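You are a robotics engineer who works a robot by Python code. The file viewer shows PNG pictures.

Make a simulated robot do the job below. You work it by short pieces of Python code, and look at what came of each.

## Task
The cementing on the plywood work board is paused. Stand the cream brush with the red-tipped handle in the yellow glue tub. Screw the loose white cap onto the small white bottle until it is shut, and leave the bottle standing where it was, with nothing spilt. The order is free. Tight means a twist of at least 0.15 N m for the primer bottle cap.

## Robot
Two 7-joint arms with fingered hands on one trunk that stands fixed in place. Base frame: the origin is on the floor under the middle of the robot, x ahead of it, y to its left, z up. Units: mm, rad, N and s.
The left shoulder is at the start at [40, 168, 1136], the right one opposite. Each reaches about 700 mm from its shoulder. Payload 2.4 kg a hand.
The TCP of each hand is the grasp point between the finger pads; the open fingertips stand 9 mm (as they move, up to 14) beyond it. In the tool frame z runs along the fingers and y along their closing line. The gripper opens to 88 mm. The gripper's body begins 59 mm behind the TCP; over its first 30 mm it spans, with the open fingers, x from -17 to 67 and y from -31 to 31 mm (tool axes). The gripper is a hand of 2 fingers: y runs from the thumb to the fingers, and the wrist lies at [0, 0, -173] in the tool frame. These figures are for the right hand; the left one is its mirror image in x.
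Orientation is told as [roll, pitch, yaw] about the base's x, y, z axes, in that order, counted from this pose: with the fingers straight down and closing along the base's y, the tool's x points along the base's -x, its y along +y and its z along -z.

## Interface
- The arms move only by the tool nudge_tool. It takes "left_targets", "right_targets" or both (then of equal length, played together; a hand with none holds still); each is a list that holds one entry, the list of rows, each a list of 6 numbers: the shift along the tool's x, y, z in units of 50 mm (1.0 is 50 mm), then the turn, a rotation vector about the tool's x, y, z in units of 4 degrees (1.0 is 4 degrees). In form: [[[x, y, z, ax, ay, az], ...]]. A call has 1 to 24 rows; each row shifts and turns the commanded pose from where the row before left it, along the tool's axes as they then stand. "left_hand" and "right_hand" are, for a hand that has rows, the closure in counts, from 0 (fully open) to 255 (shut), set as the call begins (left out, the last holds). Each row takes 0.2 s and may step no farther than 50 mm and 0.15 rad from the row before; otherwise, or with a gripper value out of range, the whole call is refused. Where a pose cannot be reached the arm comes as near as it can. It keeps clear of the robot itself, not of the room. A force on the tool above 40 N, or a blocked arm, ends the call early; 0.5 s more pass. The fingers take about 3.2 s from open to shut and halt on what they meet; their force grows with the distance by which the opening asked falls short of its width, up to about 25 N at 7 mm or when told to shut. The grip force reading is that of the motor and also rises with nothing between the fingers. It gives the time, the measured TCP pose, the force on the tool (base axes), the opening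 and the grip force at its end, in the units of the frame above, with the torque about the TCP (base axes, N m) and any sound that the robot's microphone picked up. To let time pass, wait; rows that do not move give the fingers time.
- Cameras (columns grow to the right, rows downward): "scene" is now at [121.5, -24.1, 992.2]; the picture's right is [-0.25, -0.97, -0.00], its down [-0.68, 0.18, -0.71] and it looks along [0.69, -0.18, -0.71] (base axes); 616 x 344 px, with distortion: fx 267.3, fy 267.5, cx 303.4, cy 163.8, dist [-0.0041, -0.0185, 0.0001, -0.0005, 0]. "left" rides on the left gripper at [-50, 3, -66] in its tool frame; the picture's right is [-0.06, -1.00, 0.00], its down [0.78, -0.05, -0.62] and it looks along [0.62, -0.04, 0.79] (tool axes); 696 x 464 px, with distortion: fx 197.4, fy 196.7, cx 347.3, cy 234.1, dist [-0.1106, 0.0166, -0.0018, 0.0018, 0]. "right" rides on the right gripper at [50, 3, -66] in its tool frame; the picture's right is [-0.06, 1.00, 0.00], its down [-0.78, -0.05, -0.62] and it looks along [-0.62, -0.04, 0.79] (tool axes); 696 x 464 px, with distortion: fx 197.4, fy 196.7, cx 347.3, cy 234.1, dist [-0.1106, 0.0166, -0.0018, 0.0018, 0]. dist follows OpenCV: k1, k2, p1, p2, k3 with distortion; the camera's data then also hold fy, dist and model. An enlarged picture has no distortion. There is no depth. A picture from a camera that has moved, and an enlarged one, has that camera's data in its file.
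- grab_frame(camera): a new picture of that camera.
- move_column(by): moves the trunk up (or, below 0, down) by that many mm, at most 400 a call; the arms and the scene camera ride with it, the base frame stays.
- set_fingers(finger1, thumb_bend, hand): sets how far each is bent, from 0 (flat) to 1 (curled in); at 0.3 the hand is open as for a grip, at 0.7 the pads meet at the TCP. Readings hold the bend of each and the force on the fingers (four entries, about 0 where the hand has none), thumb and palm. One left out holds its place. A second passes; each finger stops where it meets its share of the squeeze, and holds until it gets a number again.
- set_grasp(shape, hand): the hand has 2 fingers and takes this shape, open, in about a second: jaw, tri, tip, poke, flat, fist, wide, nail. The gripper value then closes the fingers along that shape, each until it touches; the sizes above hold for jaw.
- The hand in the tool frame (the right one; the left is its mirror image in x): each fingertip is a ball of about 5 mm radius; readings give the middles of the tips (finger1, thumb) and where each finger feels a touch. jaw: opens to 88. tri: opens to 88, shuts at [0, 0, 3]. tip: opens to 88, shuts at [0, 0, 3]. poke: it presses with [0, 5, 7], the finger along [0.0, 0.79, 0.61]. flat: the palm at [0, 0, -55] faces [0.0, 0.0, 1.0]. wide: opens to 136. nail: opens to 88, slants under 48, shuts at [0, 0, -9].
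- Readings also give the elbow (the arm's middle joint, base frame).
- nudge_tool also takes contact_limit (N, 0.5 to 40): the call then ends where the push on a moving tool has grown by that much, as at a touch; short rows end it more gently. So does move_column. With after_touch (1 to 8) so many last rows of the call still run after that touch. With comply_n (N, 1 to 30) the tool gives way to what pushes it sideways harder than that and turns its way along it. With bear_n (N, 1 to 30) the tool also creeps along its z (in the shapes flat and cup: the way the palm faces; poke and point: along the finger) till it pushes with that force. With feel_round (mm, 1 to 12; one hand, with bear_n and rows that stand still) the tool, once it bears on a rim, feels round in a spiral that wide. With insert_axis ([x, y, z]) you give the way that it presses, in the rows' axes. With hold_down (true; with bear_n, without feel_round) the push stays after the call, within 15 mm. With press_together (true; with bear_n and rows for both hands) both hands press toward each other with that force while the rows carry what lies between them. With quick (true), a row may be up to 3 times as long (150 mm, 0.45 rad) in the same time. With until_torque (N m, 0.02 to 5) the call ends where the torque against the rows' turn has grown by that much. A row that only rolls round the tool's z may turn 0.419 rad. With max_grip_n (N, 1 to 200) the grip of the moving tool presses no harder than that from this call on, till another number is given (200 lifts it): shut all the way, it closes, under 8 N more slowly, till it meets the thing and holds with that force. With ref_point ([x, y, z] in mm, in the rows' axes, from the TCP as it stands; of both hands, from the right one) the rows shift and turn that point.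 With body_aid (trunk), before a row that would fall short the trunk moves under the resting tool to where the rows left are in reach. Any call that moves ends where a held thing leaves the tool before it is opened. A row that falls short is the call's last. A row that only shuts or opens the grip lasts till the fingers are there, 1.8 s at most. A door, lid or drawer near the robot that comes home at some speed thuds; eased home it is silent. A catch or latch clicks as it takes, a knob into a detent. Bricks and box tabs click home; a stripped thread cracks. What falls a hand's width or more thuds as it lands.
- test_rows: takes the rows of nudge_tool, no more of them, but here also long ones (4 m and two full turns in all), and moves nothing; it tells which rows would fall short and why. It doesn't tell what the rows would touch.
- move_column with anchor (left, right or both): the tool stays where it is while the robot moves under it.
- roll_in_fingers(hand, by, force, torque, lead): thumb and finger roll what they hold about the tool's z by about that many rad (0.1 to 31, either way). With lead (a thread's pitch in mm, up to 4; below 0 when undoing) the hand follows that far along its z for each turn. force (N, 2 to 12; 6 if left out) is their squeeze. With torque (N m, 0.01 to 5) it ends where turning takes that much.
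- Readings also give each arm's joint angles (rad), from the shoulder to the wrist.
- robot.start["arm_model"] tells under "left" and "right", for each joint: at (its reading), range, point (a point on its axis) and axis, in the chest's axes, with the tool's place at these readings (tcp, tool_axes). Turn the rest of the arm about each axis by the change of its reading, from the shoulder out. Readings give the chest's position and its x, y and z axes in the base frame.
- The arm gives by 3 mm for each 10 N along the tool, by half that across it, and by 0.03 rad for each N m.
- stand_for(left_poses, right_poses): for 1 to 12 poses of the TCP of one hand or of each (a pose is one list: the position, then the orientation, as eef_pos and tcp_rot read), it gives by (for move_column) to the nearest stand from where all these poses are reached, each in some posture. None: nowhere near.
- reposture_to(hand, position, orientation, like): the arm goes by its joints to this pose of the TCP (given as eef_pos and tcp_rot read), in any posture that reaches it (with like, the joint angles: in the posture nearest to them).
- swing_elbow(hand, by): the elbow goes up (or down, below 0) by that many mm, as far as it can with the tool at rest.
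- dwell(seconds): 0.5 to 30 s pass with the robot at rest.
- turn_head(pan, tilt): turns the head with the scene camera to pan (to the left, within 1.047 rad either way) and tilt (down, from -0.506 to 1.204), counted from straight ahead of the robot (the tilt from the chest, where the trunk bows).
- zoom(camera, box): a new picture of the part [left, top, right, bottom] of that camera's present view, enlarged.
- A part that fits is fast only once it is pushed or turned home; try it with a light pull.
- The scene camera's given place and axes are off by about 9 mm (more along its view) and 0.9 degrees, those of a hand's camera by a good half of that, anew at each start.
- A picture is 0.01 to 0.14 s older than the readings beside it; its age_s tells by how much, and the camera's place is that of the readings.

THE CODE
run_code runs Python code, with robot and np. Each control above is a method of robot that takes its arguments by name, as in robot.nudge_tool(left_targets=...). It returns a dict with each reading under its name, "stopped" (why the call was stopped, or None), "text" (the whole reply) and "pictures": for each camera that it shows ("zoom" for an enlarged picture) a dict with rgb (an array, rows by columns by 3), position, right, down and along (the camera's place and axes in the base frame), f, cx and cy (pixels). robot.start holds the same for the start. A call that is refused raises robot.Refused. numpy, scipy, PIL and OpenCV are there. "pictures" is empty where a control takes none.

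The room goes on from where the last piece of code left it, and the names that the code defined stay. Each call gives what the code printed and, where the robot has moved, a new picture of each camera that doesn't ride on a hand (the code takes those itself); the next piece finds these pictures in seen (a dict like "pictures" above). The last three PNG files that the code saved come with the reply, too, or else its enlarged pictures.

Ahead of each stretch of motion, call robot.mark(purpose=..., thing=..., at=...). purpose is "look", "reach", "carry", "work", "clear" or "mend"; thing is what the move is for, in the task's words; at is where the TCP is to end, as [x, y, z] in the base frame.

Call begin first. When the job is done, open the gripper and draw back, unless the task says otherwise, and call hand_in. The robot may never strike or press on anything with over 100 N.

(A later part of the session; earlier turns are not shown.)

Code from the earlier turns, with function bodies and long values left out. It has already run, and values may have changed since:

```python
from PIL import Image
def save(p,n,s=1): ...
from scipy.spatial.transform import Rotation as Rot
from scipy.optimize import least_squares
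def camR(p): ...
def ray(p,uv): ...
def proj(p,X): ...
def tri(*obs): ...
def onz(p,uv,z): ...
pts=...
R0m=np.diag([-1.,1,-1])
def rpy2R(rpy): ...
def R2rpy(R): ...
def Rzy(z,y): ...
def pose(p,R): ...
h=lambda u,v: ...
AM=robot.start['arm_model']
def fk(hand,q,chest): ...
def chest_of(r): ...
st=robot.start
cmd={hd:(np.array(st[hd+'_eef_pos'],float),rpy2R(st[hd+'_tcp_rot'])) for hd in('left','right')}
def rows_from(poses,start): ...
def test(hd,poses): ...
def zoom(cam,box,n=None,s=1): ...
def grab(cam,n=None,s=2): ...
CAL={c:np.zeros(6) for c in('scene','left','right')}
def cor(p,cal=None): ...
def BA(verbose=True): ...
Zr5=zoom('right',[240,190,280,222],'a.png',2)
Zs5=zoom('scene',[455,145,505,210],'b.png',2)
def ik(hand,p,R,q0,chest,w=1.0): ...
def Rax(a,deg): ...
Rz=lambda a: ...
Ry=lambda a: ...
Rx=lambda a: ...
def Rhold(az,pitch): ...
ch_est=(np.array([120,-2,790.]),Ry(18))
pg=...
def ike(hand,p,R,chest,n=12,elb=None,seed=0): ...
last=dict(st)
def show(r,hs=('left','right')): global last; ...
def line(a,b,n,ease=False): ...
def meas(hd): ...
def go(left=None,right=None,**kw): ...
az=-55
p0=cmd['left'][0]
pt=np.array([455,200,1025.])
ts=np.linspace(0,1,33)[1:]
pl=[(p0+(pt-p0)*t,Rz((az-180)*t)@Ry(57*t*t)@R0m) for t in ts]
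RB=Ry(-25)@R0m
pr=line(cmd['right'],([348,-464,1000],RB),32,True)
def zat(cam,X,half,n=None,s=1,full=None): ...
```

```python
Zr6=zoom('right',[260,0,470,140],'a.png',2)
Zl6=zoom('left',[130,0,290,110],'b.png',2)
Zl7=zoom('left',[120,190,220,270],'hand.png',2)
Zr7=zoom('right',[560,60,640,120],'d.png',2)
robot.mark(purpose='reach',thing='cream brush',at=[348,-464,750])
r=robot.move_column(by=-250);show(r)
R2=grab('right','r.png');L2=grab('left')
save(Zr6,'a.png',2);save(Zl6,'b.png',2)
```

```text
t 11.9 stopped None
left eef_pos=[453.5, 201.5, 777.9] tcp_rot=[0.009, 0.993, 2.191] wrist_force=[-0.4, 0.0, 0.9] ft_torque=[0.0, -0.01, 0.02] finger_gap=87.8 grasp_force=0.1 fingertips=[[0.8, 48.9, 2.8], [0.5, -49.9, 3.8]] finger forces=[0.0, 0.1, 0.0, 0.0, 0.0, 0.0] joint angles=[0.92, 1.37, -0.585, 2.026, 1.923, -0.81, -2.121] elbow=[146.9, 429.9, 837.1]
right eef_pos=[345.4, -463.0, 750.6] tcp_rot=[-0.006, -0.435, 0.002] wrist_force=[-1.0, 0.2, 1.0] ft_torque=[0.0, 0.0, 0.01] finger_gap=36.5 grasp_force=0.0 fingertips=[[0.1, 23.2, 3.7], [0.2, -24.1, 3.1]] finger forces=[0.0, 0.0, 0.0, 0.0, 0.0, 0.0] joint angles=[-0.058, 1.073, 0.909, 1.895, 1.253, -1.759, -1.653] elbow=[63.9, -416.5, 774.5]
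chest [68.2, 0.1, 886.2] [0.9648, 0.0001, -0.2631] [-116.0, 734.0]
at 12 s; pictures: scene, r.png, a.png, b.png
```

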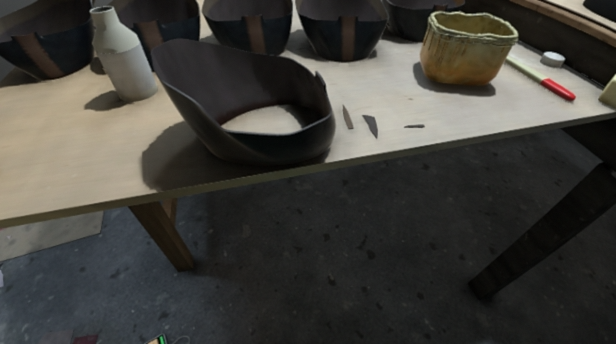

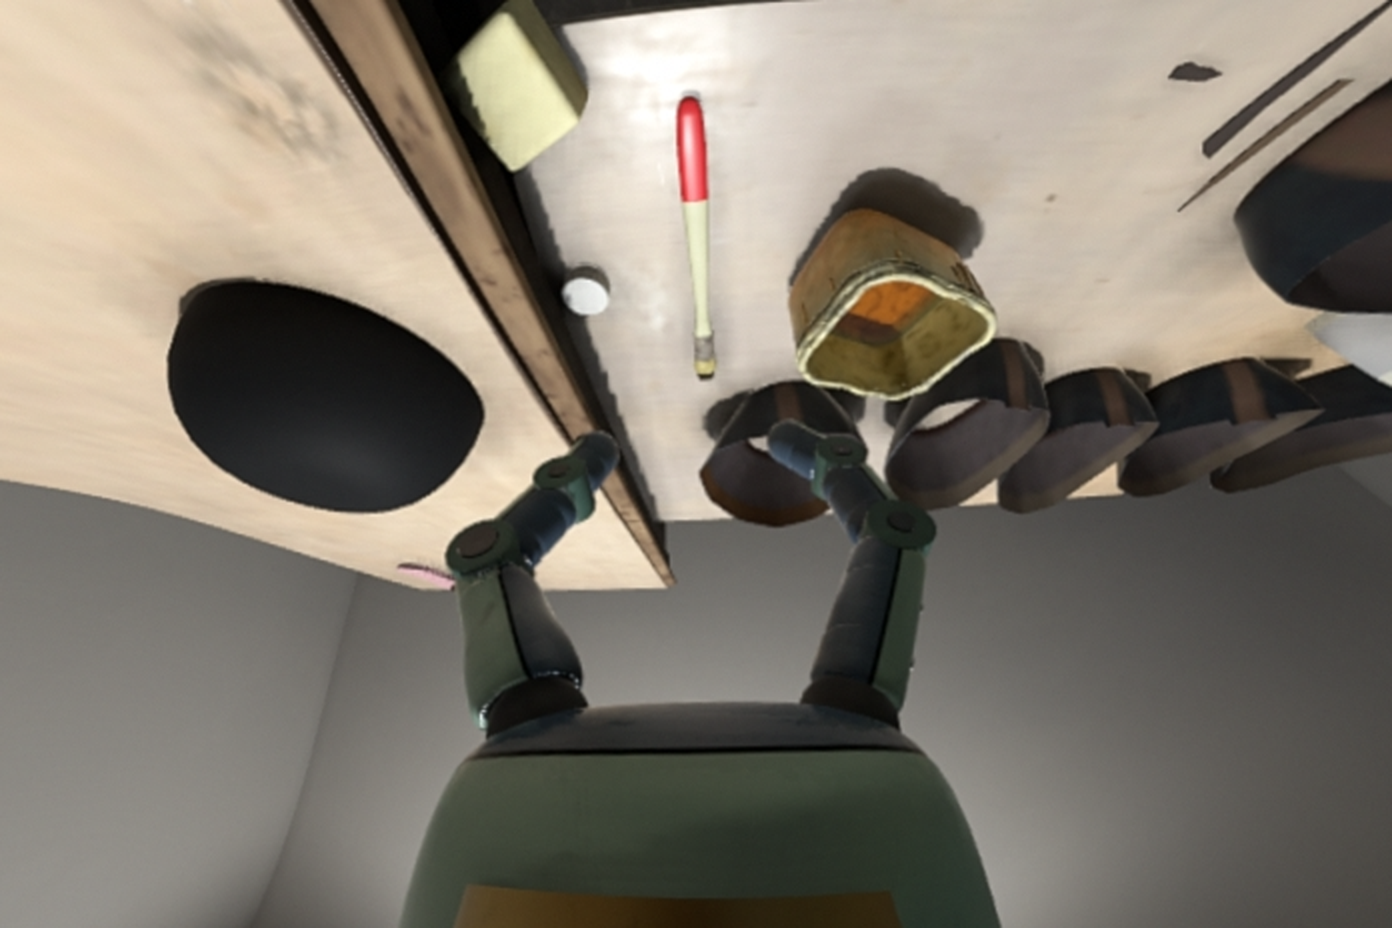

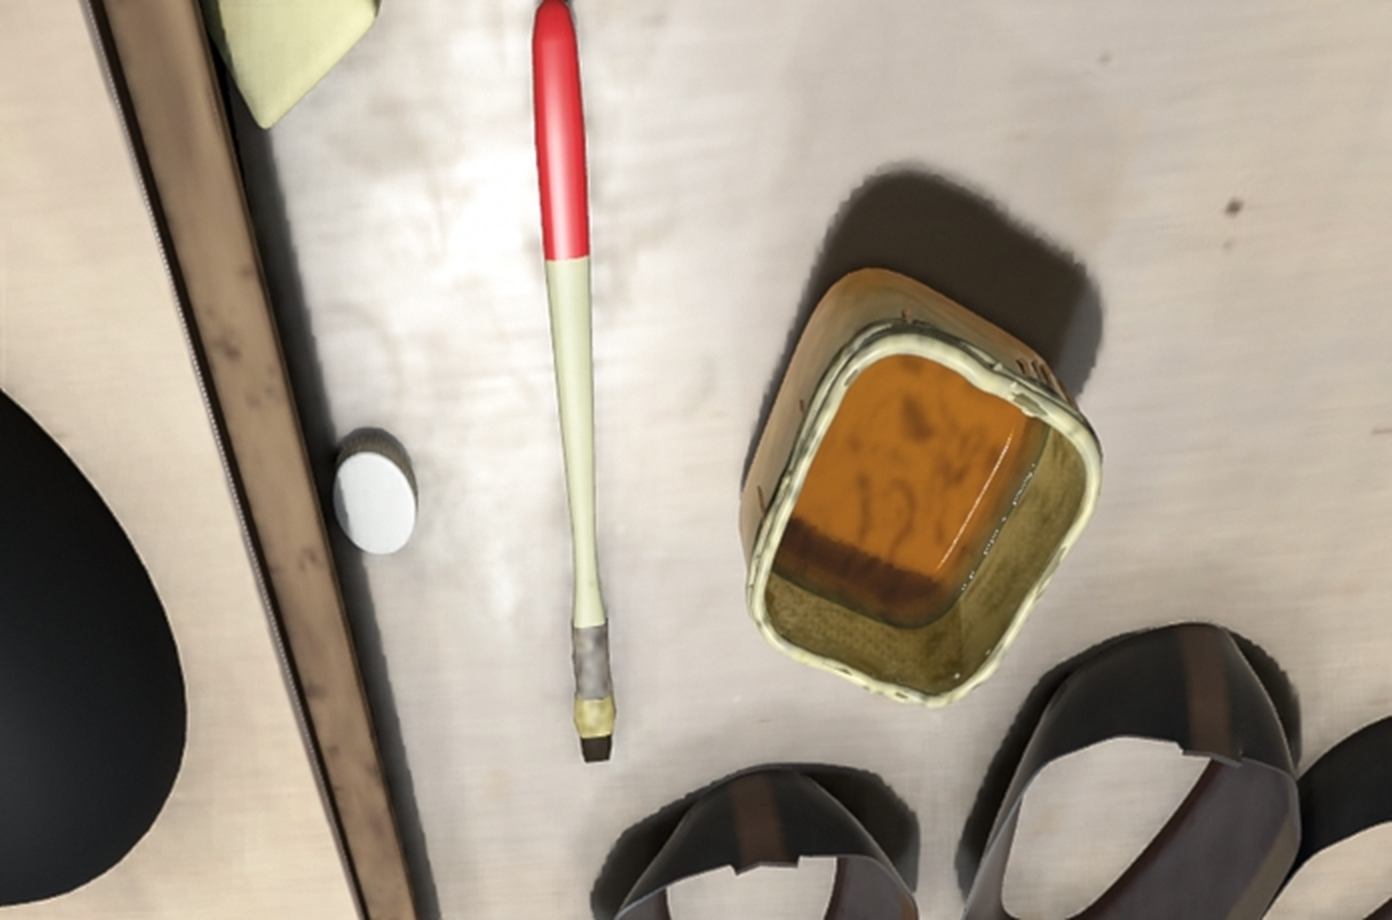

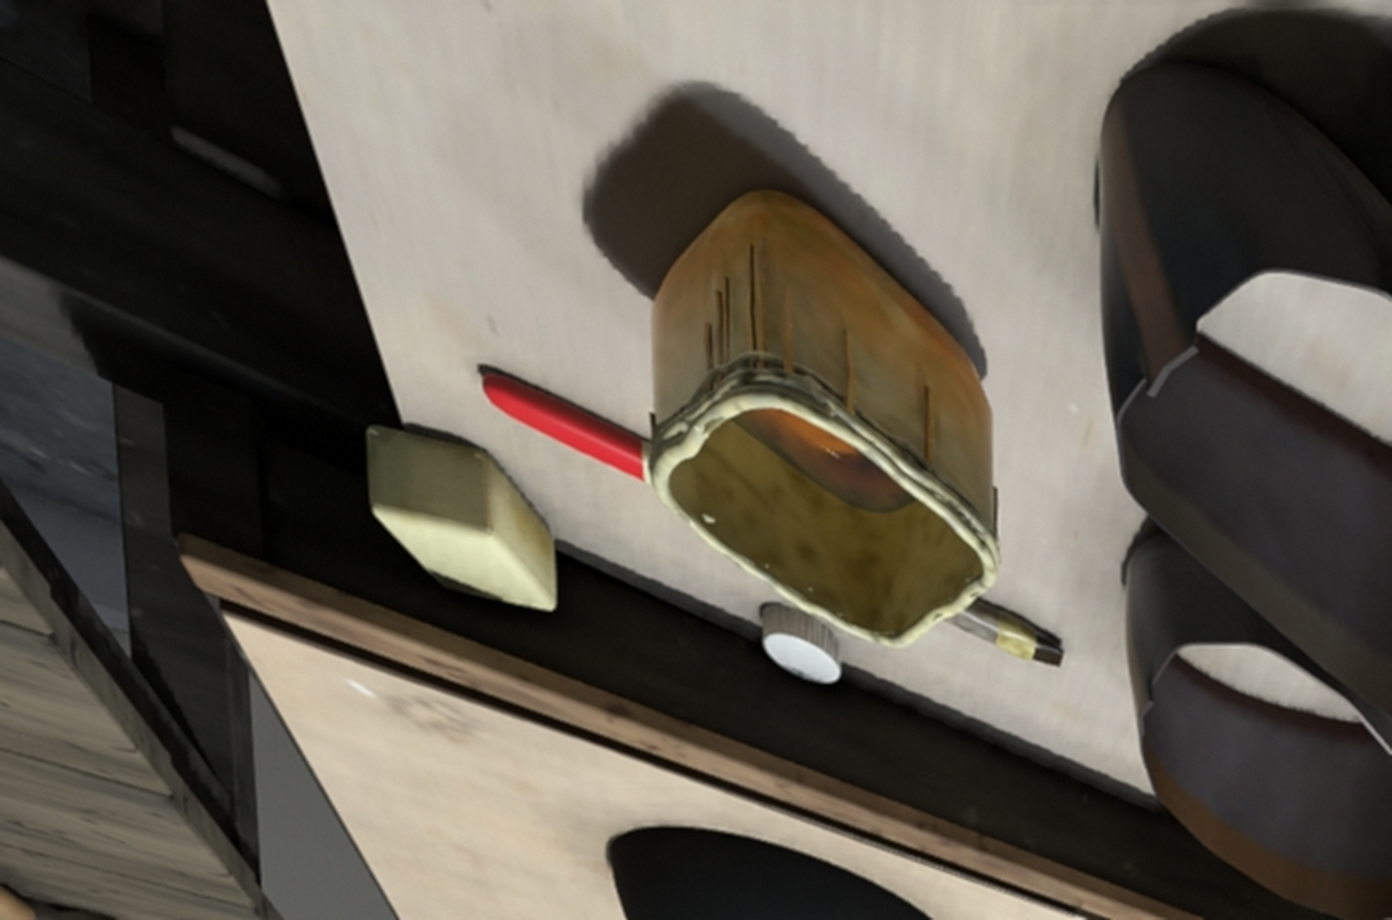

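```python
S2=grab('scene');print(S2['position'])
Zs8=zoom('scene',[70,0,180,110],'e.png',1)
Zs9=zoom('scene',[330,0,600,150],'f.png',2)
Zr8=zoom('right',[240,30,510,210],'a.png',2)
Image.open('f.png').save('b.png')
im=Image.new('RGB',(1392,464));im.paste(Image.open('e.png'),(0,0));im.paste(Image.fromarray(np.uint8(L2['rgb'])),(696,0));im.save('c.png')
```

```text
[131.4 -23.  742.7]
at 12 s; pictures: a.png, b.png, c.png
```

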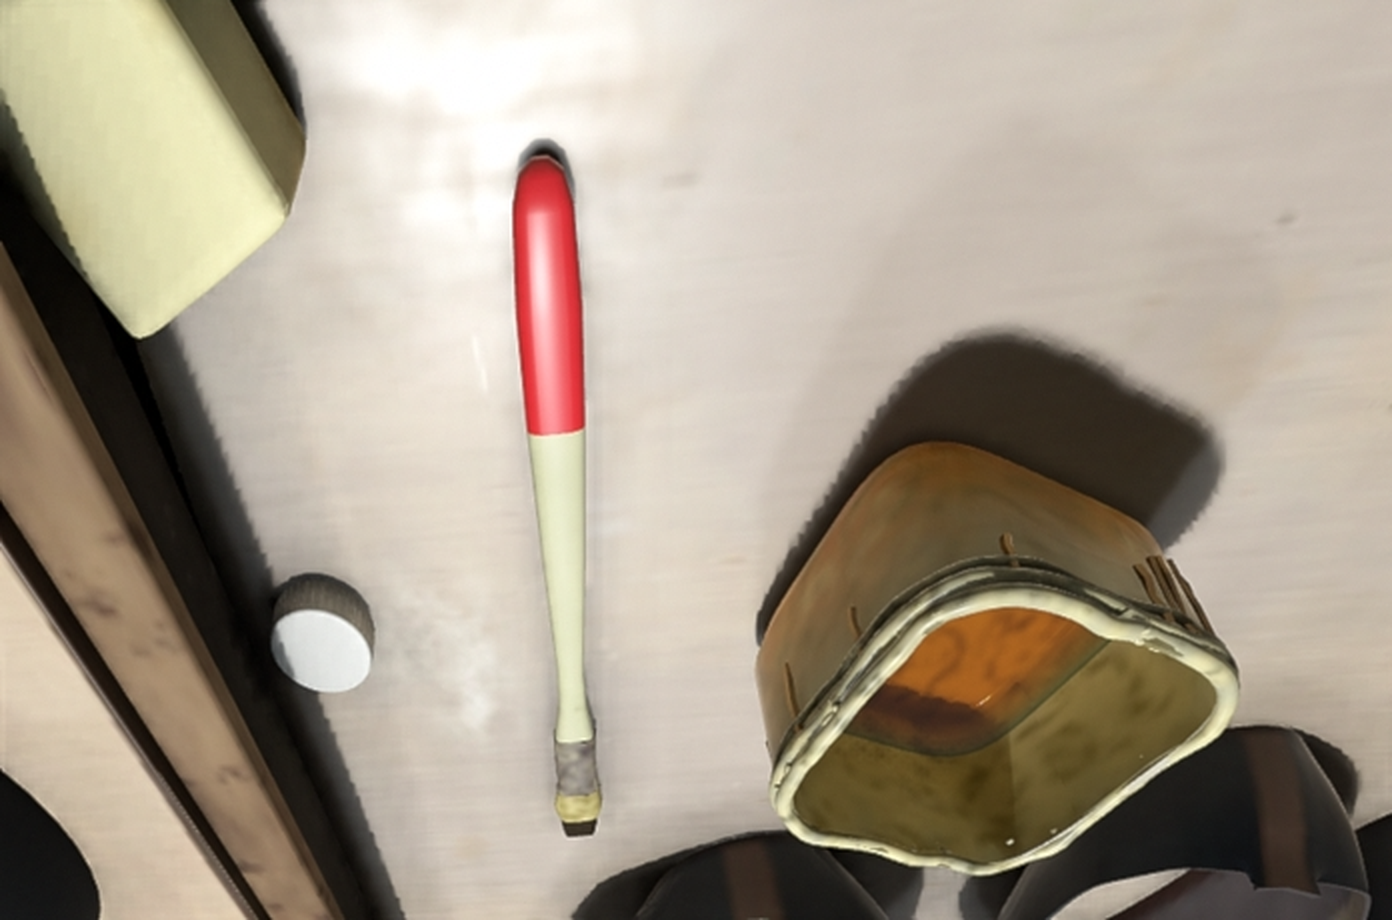

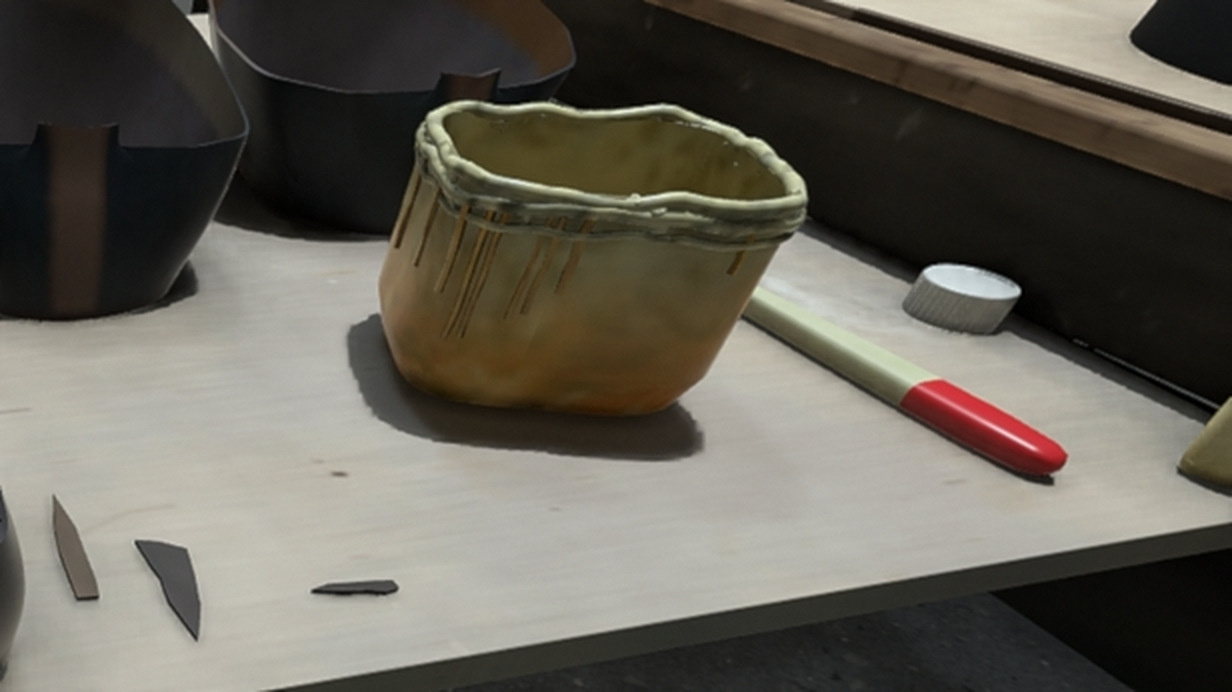

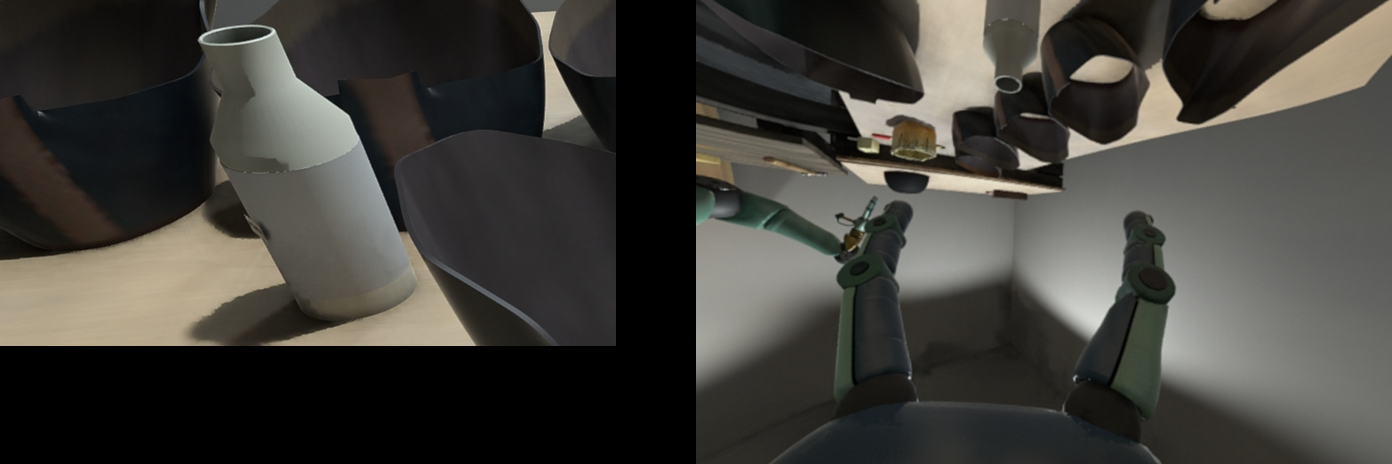

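```python
Zl8=zoom('left',[260,0,370,110],'c.png',1)
def add(p,dct,hh=True):
    for k,uv in dct.items(): pts.setdefault(k,[]).append((p,h(*uv) if hh else uv))
add(Zr6,dict(captop=(375,503),redborder=(567,258),bristle=(596,760),speck=(1233,207),dripend=(904,311),knot=(228,350)))
add(Zl6,dict(captop=(802,658),bristle=(1061,659),redtip=(484,381),tablecorner_near=(180,553)))
add(Zr8,dict(captop=(321,650),redborder=(556,432),bristle=(579,834),redtip=(541,159),dripend=(1007,536),knot=(98,607)))
add(Zs9,dict(captop=(971,281),redborder=(922,387),redtip=(1061,461),speck=(338,473),scrap1=(54,495),scrap2=(197,639),scrap3=(87,598),dripend=(732,273),rimblob2=(658,212)))
add(Zs8,dict(mouth=(237,36),tab2=(416,72),tab2b=(338,79)),False)
add(Zr5,dict(knot=(60,275)));add(Zs5,dict(knot=(1078,205)))
W,zb=BA()
for z in (595,605):
    print(z,[onz(cor(p),h(*uv),z)[:2].round(0) for p,uv in [(Zr6,(205,0)),(Zr6,(318,490)),(Zr6,(410,918)),(Zr8,(0,243)),(Zr8,(335,918))]])
```

```text
[[-0.576 -0.057 -6.511 -0.004  0.006 -0.009]
 [ 6.762  2.083  6.892 -0.01   0.007  0.011]
 [ 4.903  0.595 -8.989 -0.002 -0.007  0.007]] 
zb 559.0907896969046 1.7455111133316756
mouth [494.1 110.9 660.2] [1.3 2.  1.7] [0.2 0.4 0.6 0.4]
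captop [ 439.7 -534.7  572.2] [2.1 2.5 1.8] [0.3 0.7 0.3 0.2 0.1 0.8 0.2]
redtip [ 336.  -456.4  564.2] [1.7 2.4 1.9] [0.4 0.7 0.7 1.3 0.7 1.3]
redborder [ 385.3 -456.9  565.2] [1.8 2.4 1.8] [0.6 0.9 0.3 0.2 0.8 0.2]
bristle [ 545.1 -457.6  564.1] [2.2 2.3 1.8] [0.4 0.1 0.5 0.4 0.5 0.1]
speck [ 392.  -238.8  558.8] [1.5 2.1 1.8] [0.2 0.1 0.1 0.9 0.2]
rimblob2 [ 401.8 -326.4  627.6] [1.6 2.2 1.7] [0.4 0.2 0.4 0.1]
rimfar [ 481.9 -360.9  630.4] [1.9 2.2 2. ] [0.1 0.3 0.2]
dripend [ 392.1 -354.1  610.8] [1.6 2.2 1.6] [0.2 0.5 0.7 0.1 0.4]
tablecorner_near [ 231.8 -547.4  623. ] [2.2 4.2 3.4] [0.8 0.5 0.8 0.8]
board_nl [307.3 317.8 559.1] [1.5 2.4 1.9] [0.4 0.3 0.3]
board_fl [941.6 338.4 559.1] [4.2 3.3 1.9] [0.1 0.1]
speck_fl [883.9 212.5 559.1] [3.7 2.7 1.9] [0.2 0.3]
speck_fr [ 881.6 -399.6  559.1] [6.  3.6 1.9] [0.6 0.8]
scrap1 [ 399.7 -145.8  559.4] [1.4 2.1 1.8] [0.6 0.4 0.5 0.4]
scrap2 [ 326.8 -158.8  559.3] [1.4 2.2 1.8] [0.8 0.4 0.4 0.1]
scrap3 [ 350.3 -137.3  559.1] [1.4 2.1 1.8] [0.3 0.1 0.1 0.1]
mark [ 453.8 -151.   559. ] [1.5 2.1 1.9] [0.1 0.5 0.6]
mark2 [411.7 236.6 559.1] [1.3 2.1 1.9] [0.1 0.  0.2]
up3 [426.9 -85.4 614.1] [1.6 2.2 2.5] [1.3 0.4 0.8]
tab1 [580.6 237.5 621.2] [4.  3.7 3.7] [0.1 0.1]
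tab1b [570.6 263.3 625.5] [4.  4.  3.7] [0.2 0.2]
tab2 [577.7  74.9 621.5] [2.4 2.1 1.9] [0.5 0.3 0.3]
tab2b [569.3 106.1 622.8] [2.5 2.1 1.9] [0.1 0.6 0.3]
knot [ 381.6 -561.2  624.3] [2.3 3.  3.1] [ 1.   1.6  1.5 12.3]
595 [array([ 325., -548.]), array([ 426., -550.]), array([ 597., -557.]), array([ 330., -557.]), array([ 552., -563.])]
605 [array([ 324., -546.]), array([ 423., -548.]), array([ 590., -555.]), array([ 327., -552.]), array([ 538., -557.])]
at 12 s; pictures: c.png
```

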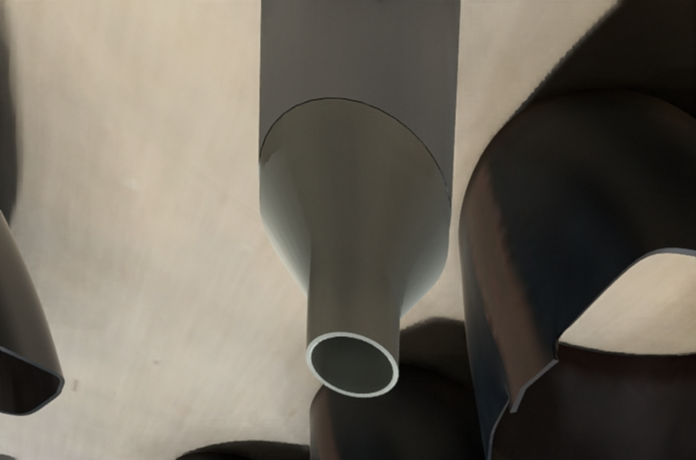

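```python
pts['knot']=pts['knot'][:3]
add(Zl8,dict(mouth=(352.5,364.5)),False)
W,zb=BA(False);print(CAL,zb,W['mouth'],W['captop'],W['knot'])
cmd={hd:meas(hd) for hd in cmd}
for hd,p in(('left',L2),('right',R2)):
    P,R=meas(hd);print(hd,proj(cor(p),P+np.array(last[hd+'_fingertips'])@R.T)*2+.5)
for y in(-1.5,0,1.5,2.5):
    print(test('right',[([494,111,660],rpy2R([0,0,y]))]))
print(test('right',[([494,111,700],rpy2R([0,0,1.5]))]))
print(test('right',[([440,-535,568],rpy2R([0,0,-1.57]))]))
print(robot.stand_for(right_poses=[[494,111,660,0,0,0]])['text'],robot.stand_for(right_poses=[[440,-535,568,0,0,-1.57]])['text'])
for q in ike('right',np.array([494,111,660.]),R0m,(np.array([110,0,786.]),Ry(22)),10): print(q)
```

```text
{'scene': array([ 1.342, -0.562, -5.816, -0.005,  0.006, -0.008]), 'left': array([ 9.595,  1.738,  6.403, -0.011,  0.006,  0.009]), 'right': array([ 2.967,  1.008, -8.867, -0.002, -0.007,  0.007])} 558.8687102745157 [494.126 109.013 660.31 ] [ 440.29  -536.828  571.355] [ 379.885 -561.117  628.751]
left [[395.239 436.421]
 [872.561 451.702]]
right [[783.2   440.953]
 [586.527 453.57 ]]
every row is in reach
right fingertips at the last pose, as now bent (base frame): [[518.0, 113.0, 660.0], [472.0, 109.0, 660.0]]
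every row is in reach
right fingertips at the last pose, as now bent (base frame): [[496.0, 134.0, 660.0], [496.0, 87.0, 660.0]]
every row is in reach
right fingertips at the last pose, as now bent (base frame): [[473.0, 113.0, 660.0], [519.0, 109.0, 660.0]]
right hand would fall short: row 1 (row 1: joint 7 at its end (1 is at the shoulder); short by 4.0 mm and 0.017 rad; another posture of the arm reaches the last pose; with body_aid the robot looks for a place from which the rows are in reach)
right fingertips at the last pose, as now bent (base frame): [[482.0, 93.0, 660.0], [510.0, 130.0, 660.0]]
every row is in reach
right fingertips at the last pose, as now bent (base frame): [[472.0, 113.0, 700.0], [519.0, 109.0, 700.0]]
right hand would fall short: row 1 (row 1: the arm is stretched; short by 5.0 mm and 0.035 rad; the last pose is in reach with the trunk moved by -50.0 mm; with body_aid the robot looks for a place from which the rows are in reach)
right fingertips at the last pose, as now bent (base frame): [[465.0, -535.0, 565.0], [418.0, -535.0, 565.0]]
by: -100.0 by: -100.0
[ 2.241 -0.097 -1.793  1.168 -1.206  1.462  2.784]
[ 2.133 -0.082 -1.628  1.168  1.765 -1.575 -0.325]
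at 12 s; pictures: scene
```

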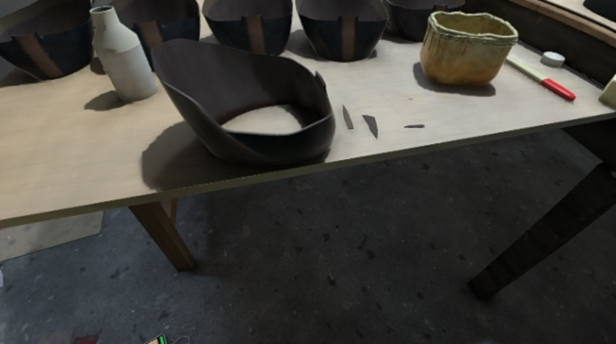

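```python
robot.mark(purpose='reach',thing='cream brush',at=[345,-463,670])
r=robot.move_column(by=-80);show(r)
robot.mark(purpose='look',thing='work board',at=[345,-463,670])
r=robot.turn_head(pan=-0.3,tilt=-0.25);show(r,[])
cmd={hd:meas(hd) for hd in cmd}
R3=grab('right');L3=grab('left','l.png');S3=grab('scene');print(S3['position'],S3['along'])
Zr10=zat('right',[420,-470,570],140,'a.png',2,R3)
Zs10=zat('scene',[420,-430,590],100,'b.png',2,S3)
```

```text
t 13.5 stopped None
left eef_pos=[453.9, 200.9, 697.7] tcp_rot=[0.009, 0.993, 2.191] wrist_force=[0.3, -0.2, 0.5] ft_torque=[-0.04, -0.02, 0.01] finger_gap=87.8 grasp_force=0.2 fingertips=[[0.8, 48.9, 2.8], [0.5, -49.9, 3.8]] finger forces=[0.0, 0.1, 0.0, 0.1, 0.0, 0.1] joint angles=[0.574, 1.232, -0.044, 2.11, 1.784, -0.983, -2.033] elbow=[149.4, 421.1, 717.7]
right eef_pos=[345.4, -461.6, 671.6] tcp_rot=[-0.006, -0.434, 0.001] wrist_force=[-0.3, -0.1, 0.3] ft_torque=[-0.01, 0.03, 0.0] finger_gap=36.5 grasp_force=0.1 fingertips=[[0.1, 23.2, 3.7], [0.2, -24.1, 3.1]] finger forces=[0.0, 0.1, 0.0, 0.0, 0.1, 0.0] joint angles=[-0.016, 1.018, 1.007, 1.95, 1.255, -1.815, -1.676] elbow=[73.6, -412.4, 681.1]
chest [89.7, -0.6, 806.9] [0.9383, 0.0001, -0.3459] [-36.0, 814.0]
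t 14.7 stopped None
chest [89.7, -0.6, 806.8] [0.9382, 0.0001, -0.3461] [-36.0, 814.0]
cut short leg 1
[148.2 -31.  703.9] [ 0.879 -0.272 -0.392]
at 15 s; pictures: scene, l.png, a.png, b.png
```

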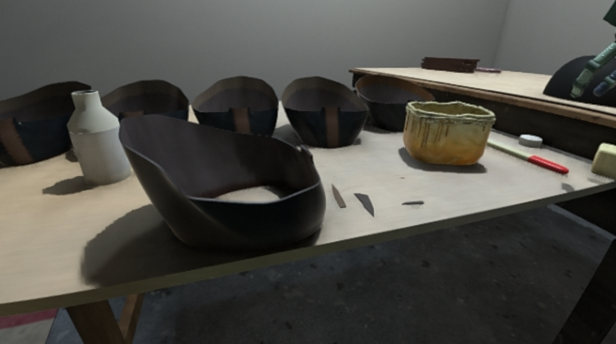

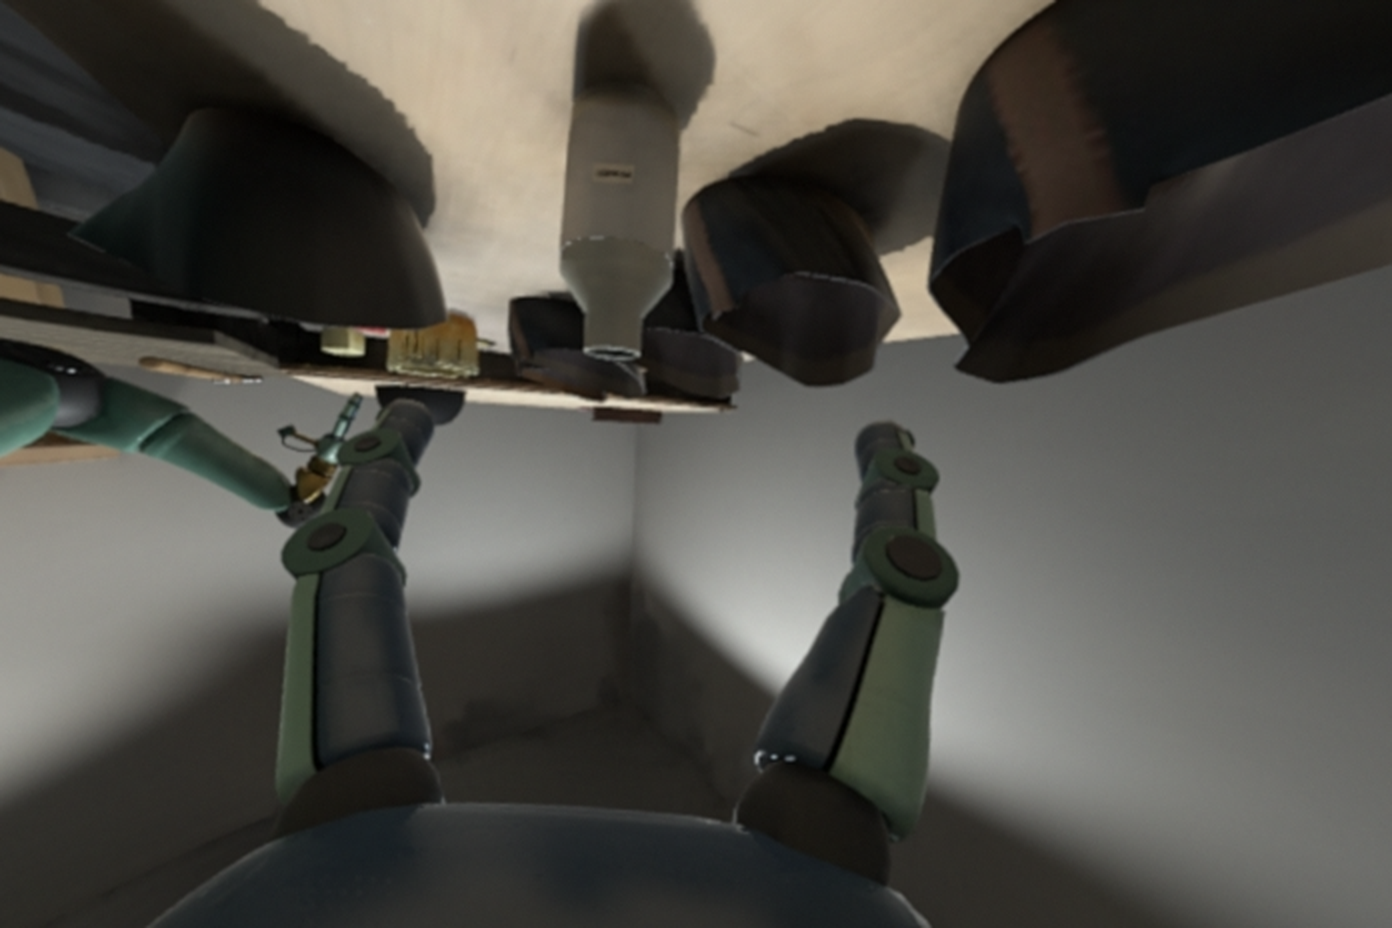

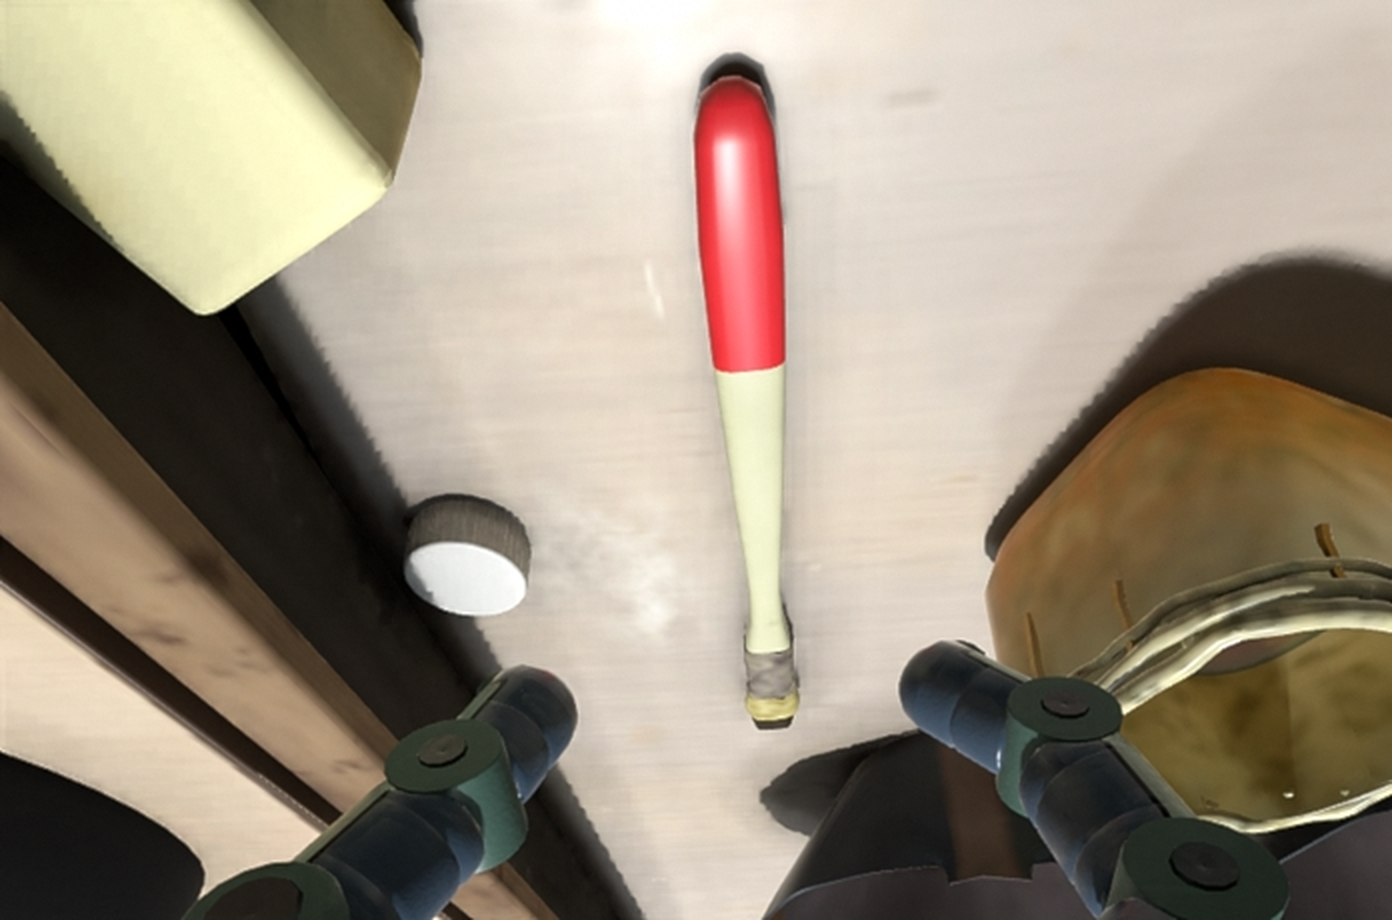

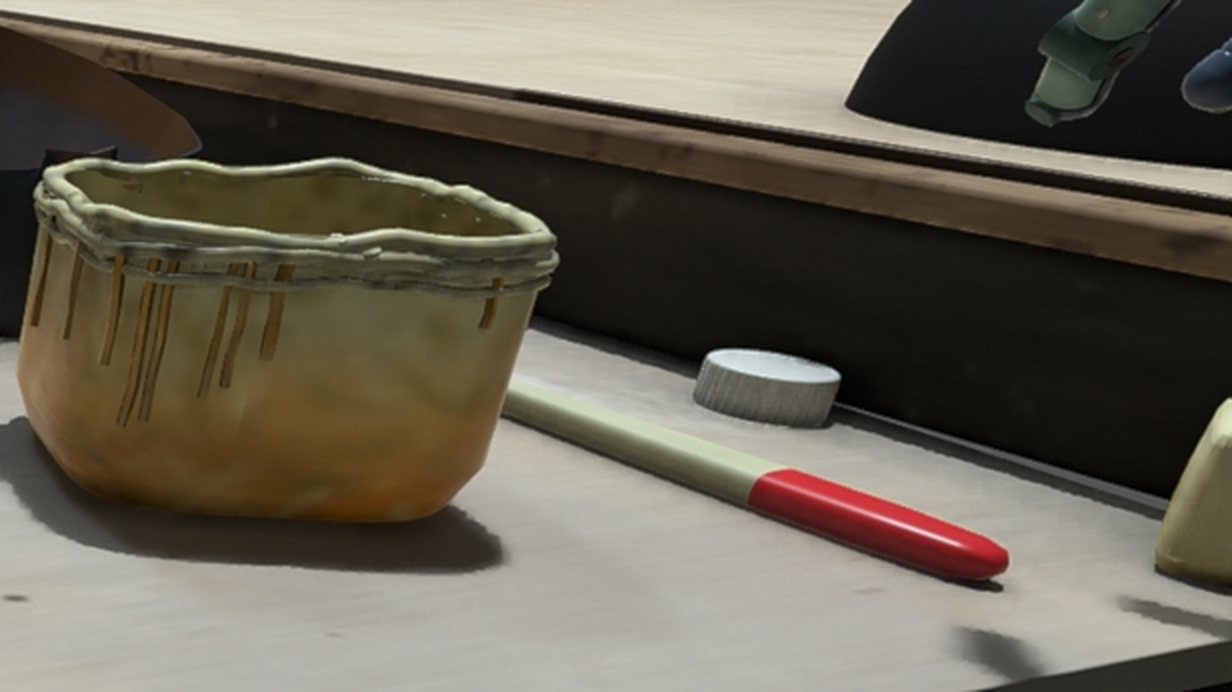

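```python
print(r['text'][-400:])
Zl10=zoom('left',[230,30,400,200],'a.png',2)
Zs11=zat('scene',[494,110,615],100,'b.png',2,S3)
add(Zr10,dict(captop=(466,578),redborder=(750,369),bristle=(772,727),redtip=(735,82),dripend=(1322,526)))
add(Zs10,dict(captop=(773,366),redborder=(773,476),redtip=(1003,561),speck=(14,597),dripend=(485,327),rimblob2=(372,253)))
W,zb=BA()
```

```text
, 0.0, 0.0, 0.0, 0.0]
right_fingertips: [[0.1, 23.2, 3.7], [0.2, -24.1, 3.1]]
right_joint angles: [-0.016, 1.018, 1.005, 1.948, 1.255, -1.815, -1.676]
right_elbow: [73.6, -412.4, 681.1]
trunk travel left (down, up): [-36.0, 814.0]
chest position: [89.7, -0.6, 806.8]
chest axes: [[0.9382, 0.0001, -0.3461], [0.0, 1.0, 0.0003], [0.3461, -0.0003, 0.9382]]
head pan, tilt: [-0.298, 0.4]
cut short: leg 1
[[  0.675  -0.742  -7.671  -0.005   0.006  -0.007]
 [  9.505   3.214   5.597  -0.011   0.004   0.009]
 [  4.225   1.006 -10.035  -0.001  -0.007   0.007]] 
zb 560.3450053228078 1.2340241526288471
mouth [493.4 109.5 661.7] [0.8 0.6 1.2] [0.2 0.5 0.4 0.4 0.2]
captop [ 438.6 -535.5  573. ] [1.2 1.5 1.1] [0.3 0.5 0.3 0.1 0.1 0.9 0.2 0.3 0.5]
redtip [ 334.7 -457.   565.5] [0.9 1.4 1.2] [0.3 1.  0.8 1.7 0.5 1.1 0.6 0.6]
redborder [ 384.2 -457.5  567. ] [1.  1.4 1.1] [1.2 1.2 0.5 0.3 0.2 0.6 1.7 0.6]
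bristle [ 543.9 -458.4  565.2] [1.4 1.4 1.2] [0.6 0.3 0.5 0.1 0.1 0.4 0.8]
speck [ 391.1 -239.6  560.1] [1.  1.2 1.2] [0.3 0.1 0.1 0.9 0.3 0.6]
rimblob2 [ 400.9 -327.3  628.6] [0.9 1.3 1.1] [0.1 0.2 0.5 0.3 0.4]
rimfar [ 480.9 -361.8  631.5] [1.3 1.5 1.7] [0.1 0.2 0.2]
dripend [ 391.1 -354.9  612. ] [0.9 1.2 1. ] [0.1 0.5 0.4 0.3 0.6 0.1 0.6]
tablecorner_near [ 230.5 -547.9  624.1] [1.6 3.8 3.3] [0.8 0.3 0.9 0.7]
board_nl [306.8 317.3 560.4] [1.2 1.7 1.4] [0.8 0.6 0.4]
board_fl [941.2 336.8 560.3] [4.1 2.9 1.4] [0.1 0.1]
speck_fl [883.3 210.9 560.3] [3.6 2.4 1.4] [0.3 0.5]
speck_fr [ 879.7 -400.7  560.3] [5.7 3.4 1.4] [0.6 0.8]
scrap1 [ 398.9 -146.9  560.6] [1.  1.1 1.3] [0.4 0.4 0.6 0.4]
scrap2 [ 325.9 -159.8  560.5] [0.9 1.2 1.3] [0.7 0.5 0.5 0.2]
scrap3 [ 349.5 -138.3  560.3] [0.9 1.1 1.3] [0.2 0.1 0.1 0.2]
mark [ 452.9 -152.   560.2] [1.1 1.2 1.4] [0.1 0.4 0.6]
mark2 [411.3 235.8 560.4] [1.  1.3 1.4] [0.2 0.2 0.2]
up3 [426.1 -86.6 615.5] [1.2 1.2 2.3] [1.2 0.5 0.8]
tab1 [580.7 236.6 622.1] [3.8 3.3 3.5] [0. 0.]
tab1b [570.7 262.5 626.4] [3.9 3.6 3.5] [0.1 0.1]
tab2 [577.   73.4 622.9] [2.3 1.2 1.5] [0.7 0.3 0.4]
tab2b [568.7 104.7 624.2] [2.3 1.3 1.6] [0.2 0.7 0.3]
knot [ 378.5 -559.7  629.8] [1.7 1.9 2.3] [0.3 0.2 0.4]
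at 15 s; pictures: a.png, b.png
```

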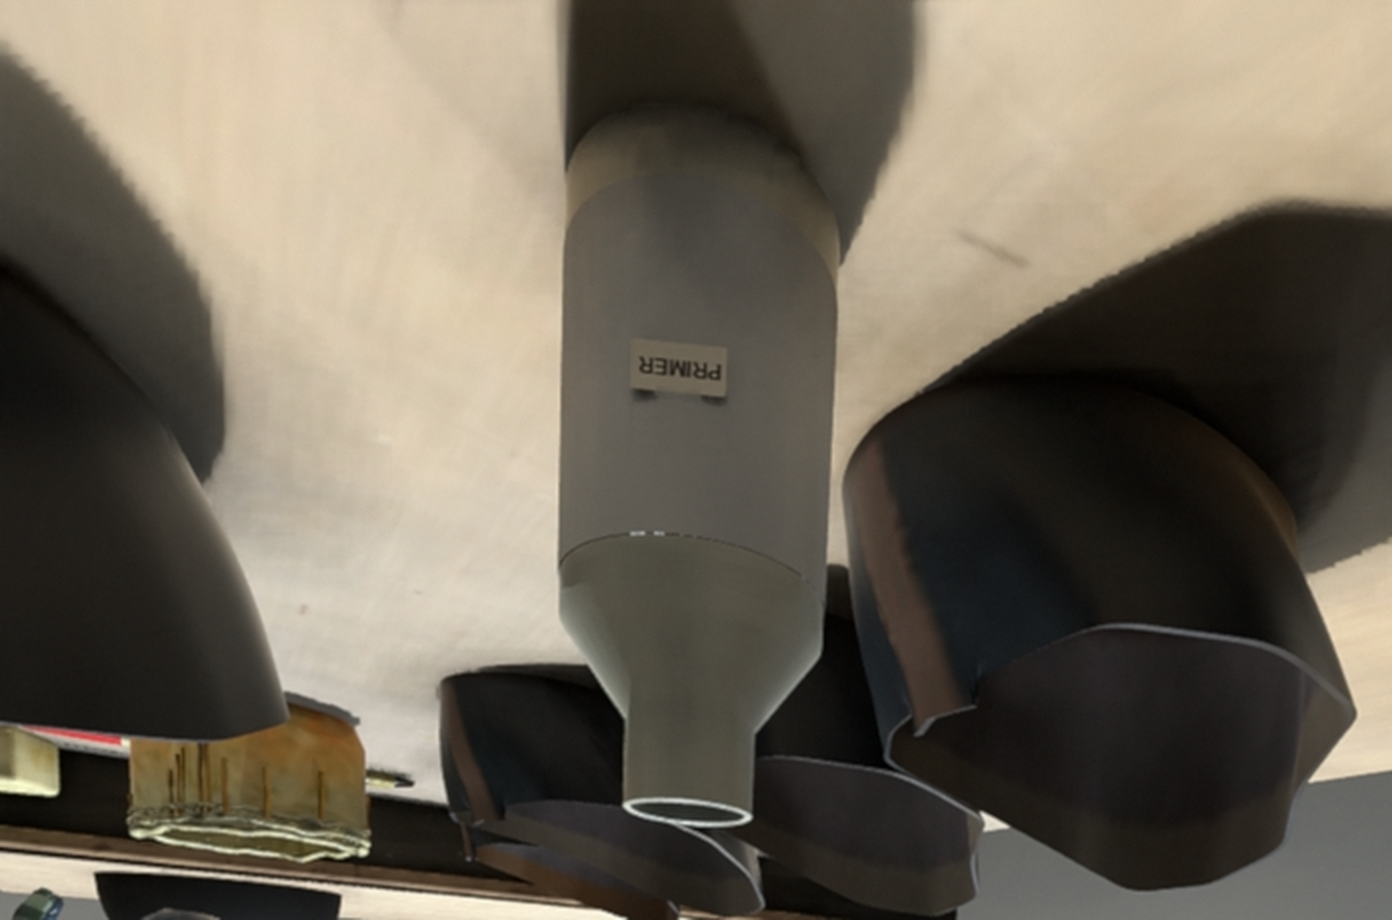

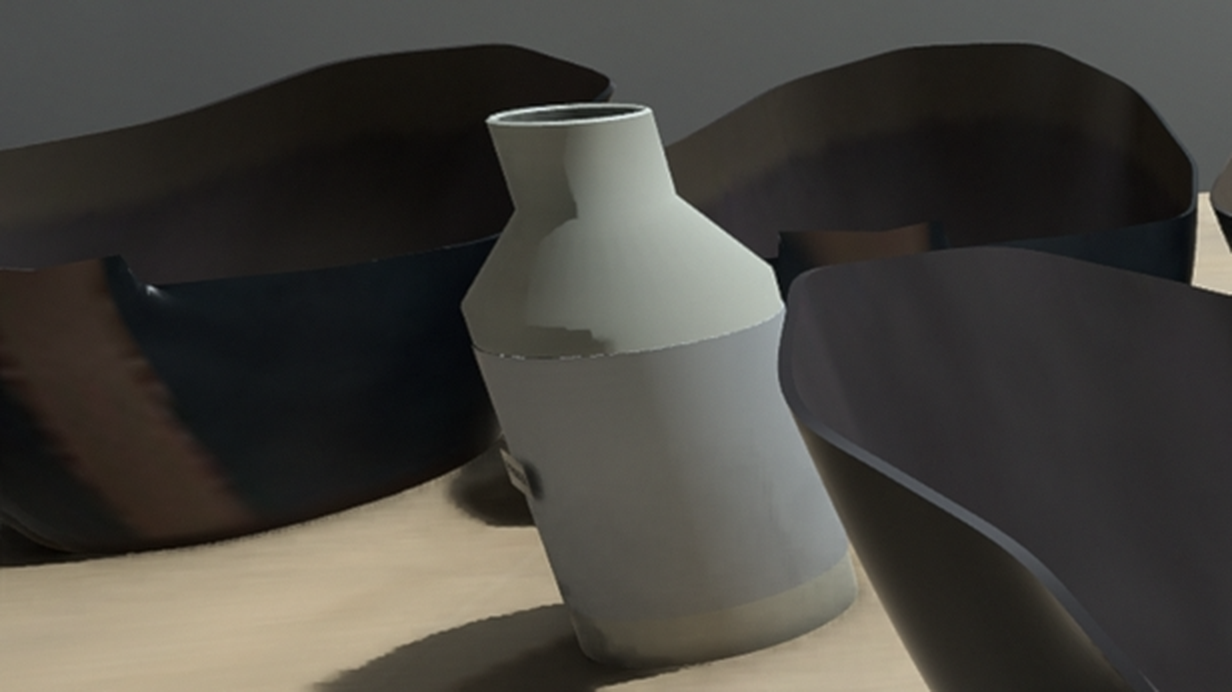

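```python
add(Zl10,dict(mouth=(688,812)));add(Zs11,dict(mouth=(568,114)))
W,zb=BA(False);print(CAL,zb,W['mouth'],W['redborder'],W['bristle'],W['redtip'])
RB=Ry(-25)@R0m
tipmid=np.array([0.15,-0.45,3.4])
pgB=np.array([391,-457.6,566.0])-RB@tipmid
robot.mark(purpose='reach',thing='cream brush',at=pgB.tolist())
r=go(right=line(cmd['right'],(pgB+[-3,0,14],RB),8,True),right_hand=170)
R4=grab('right');Zr12=zat('right',[391,-457,570],120,'a.png',2,R4);Zs12=zat('scene',[391,-457,575],60,'b.png',2)
```

```text
{'scene': array([ 0.436, -0.872, -7.578, -0.005,  0.006, -0.008]), 'left': array([ 9.206,  3.219,  6.349, -0.01 ,  0.005,  0.009]), 'right': array([ 4.723,  1.104, -9.977, -0.001, -0.007,  0.007])} 560.5231127052452 [492.801 109.546 662.464] [ 384.363 -457.029  566.996] [ 544.016 -457.916  565.284] [ 334.852 -456.541  565.564]
t 17.3 stopped None
right eef_pos=[387.8, -458.2, 584.1] tcp_rot=[0.0, -0.439, 0.0] wrist_force=[1.0, 0.2, 0.2] ft_torque=[-0.01, -0.01, 0.0] finger_gap=30.1 grasp_force=0.1 fingertips=[[0.2, 19.3, 2.6], [-0.4, -20.0, 3.3]] finger forces=[0.1, 0.0, 0.1, 0.0, 0.1, 0.0] joint angles=[-0.052, 1.025, 0.684, 1.829, 1.166, -1.445, -1.67] elbow=[73.2, -408.4, 678.2]
chest [89.9, -0.6, 806.4] [0.938, 0.0001, -0.3466] [-36.0, 814.0]
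right joints allow a turn about the tool's z of [5.061, -1.396]
right off target [ 1.101 -1.05   0.955] [ 0.    -0.153 -0.   ]
at 17 s; pictures: scene, a.png, b.png
```

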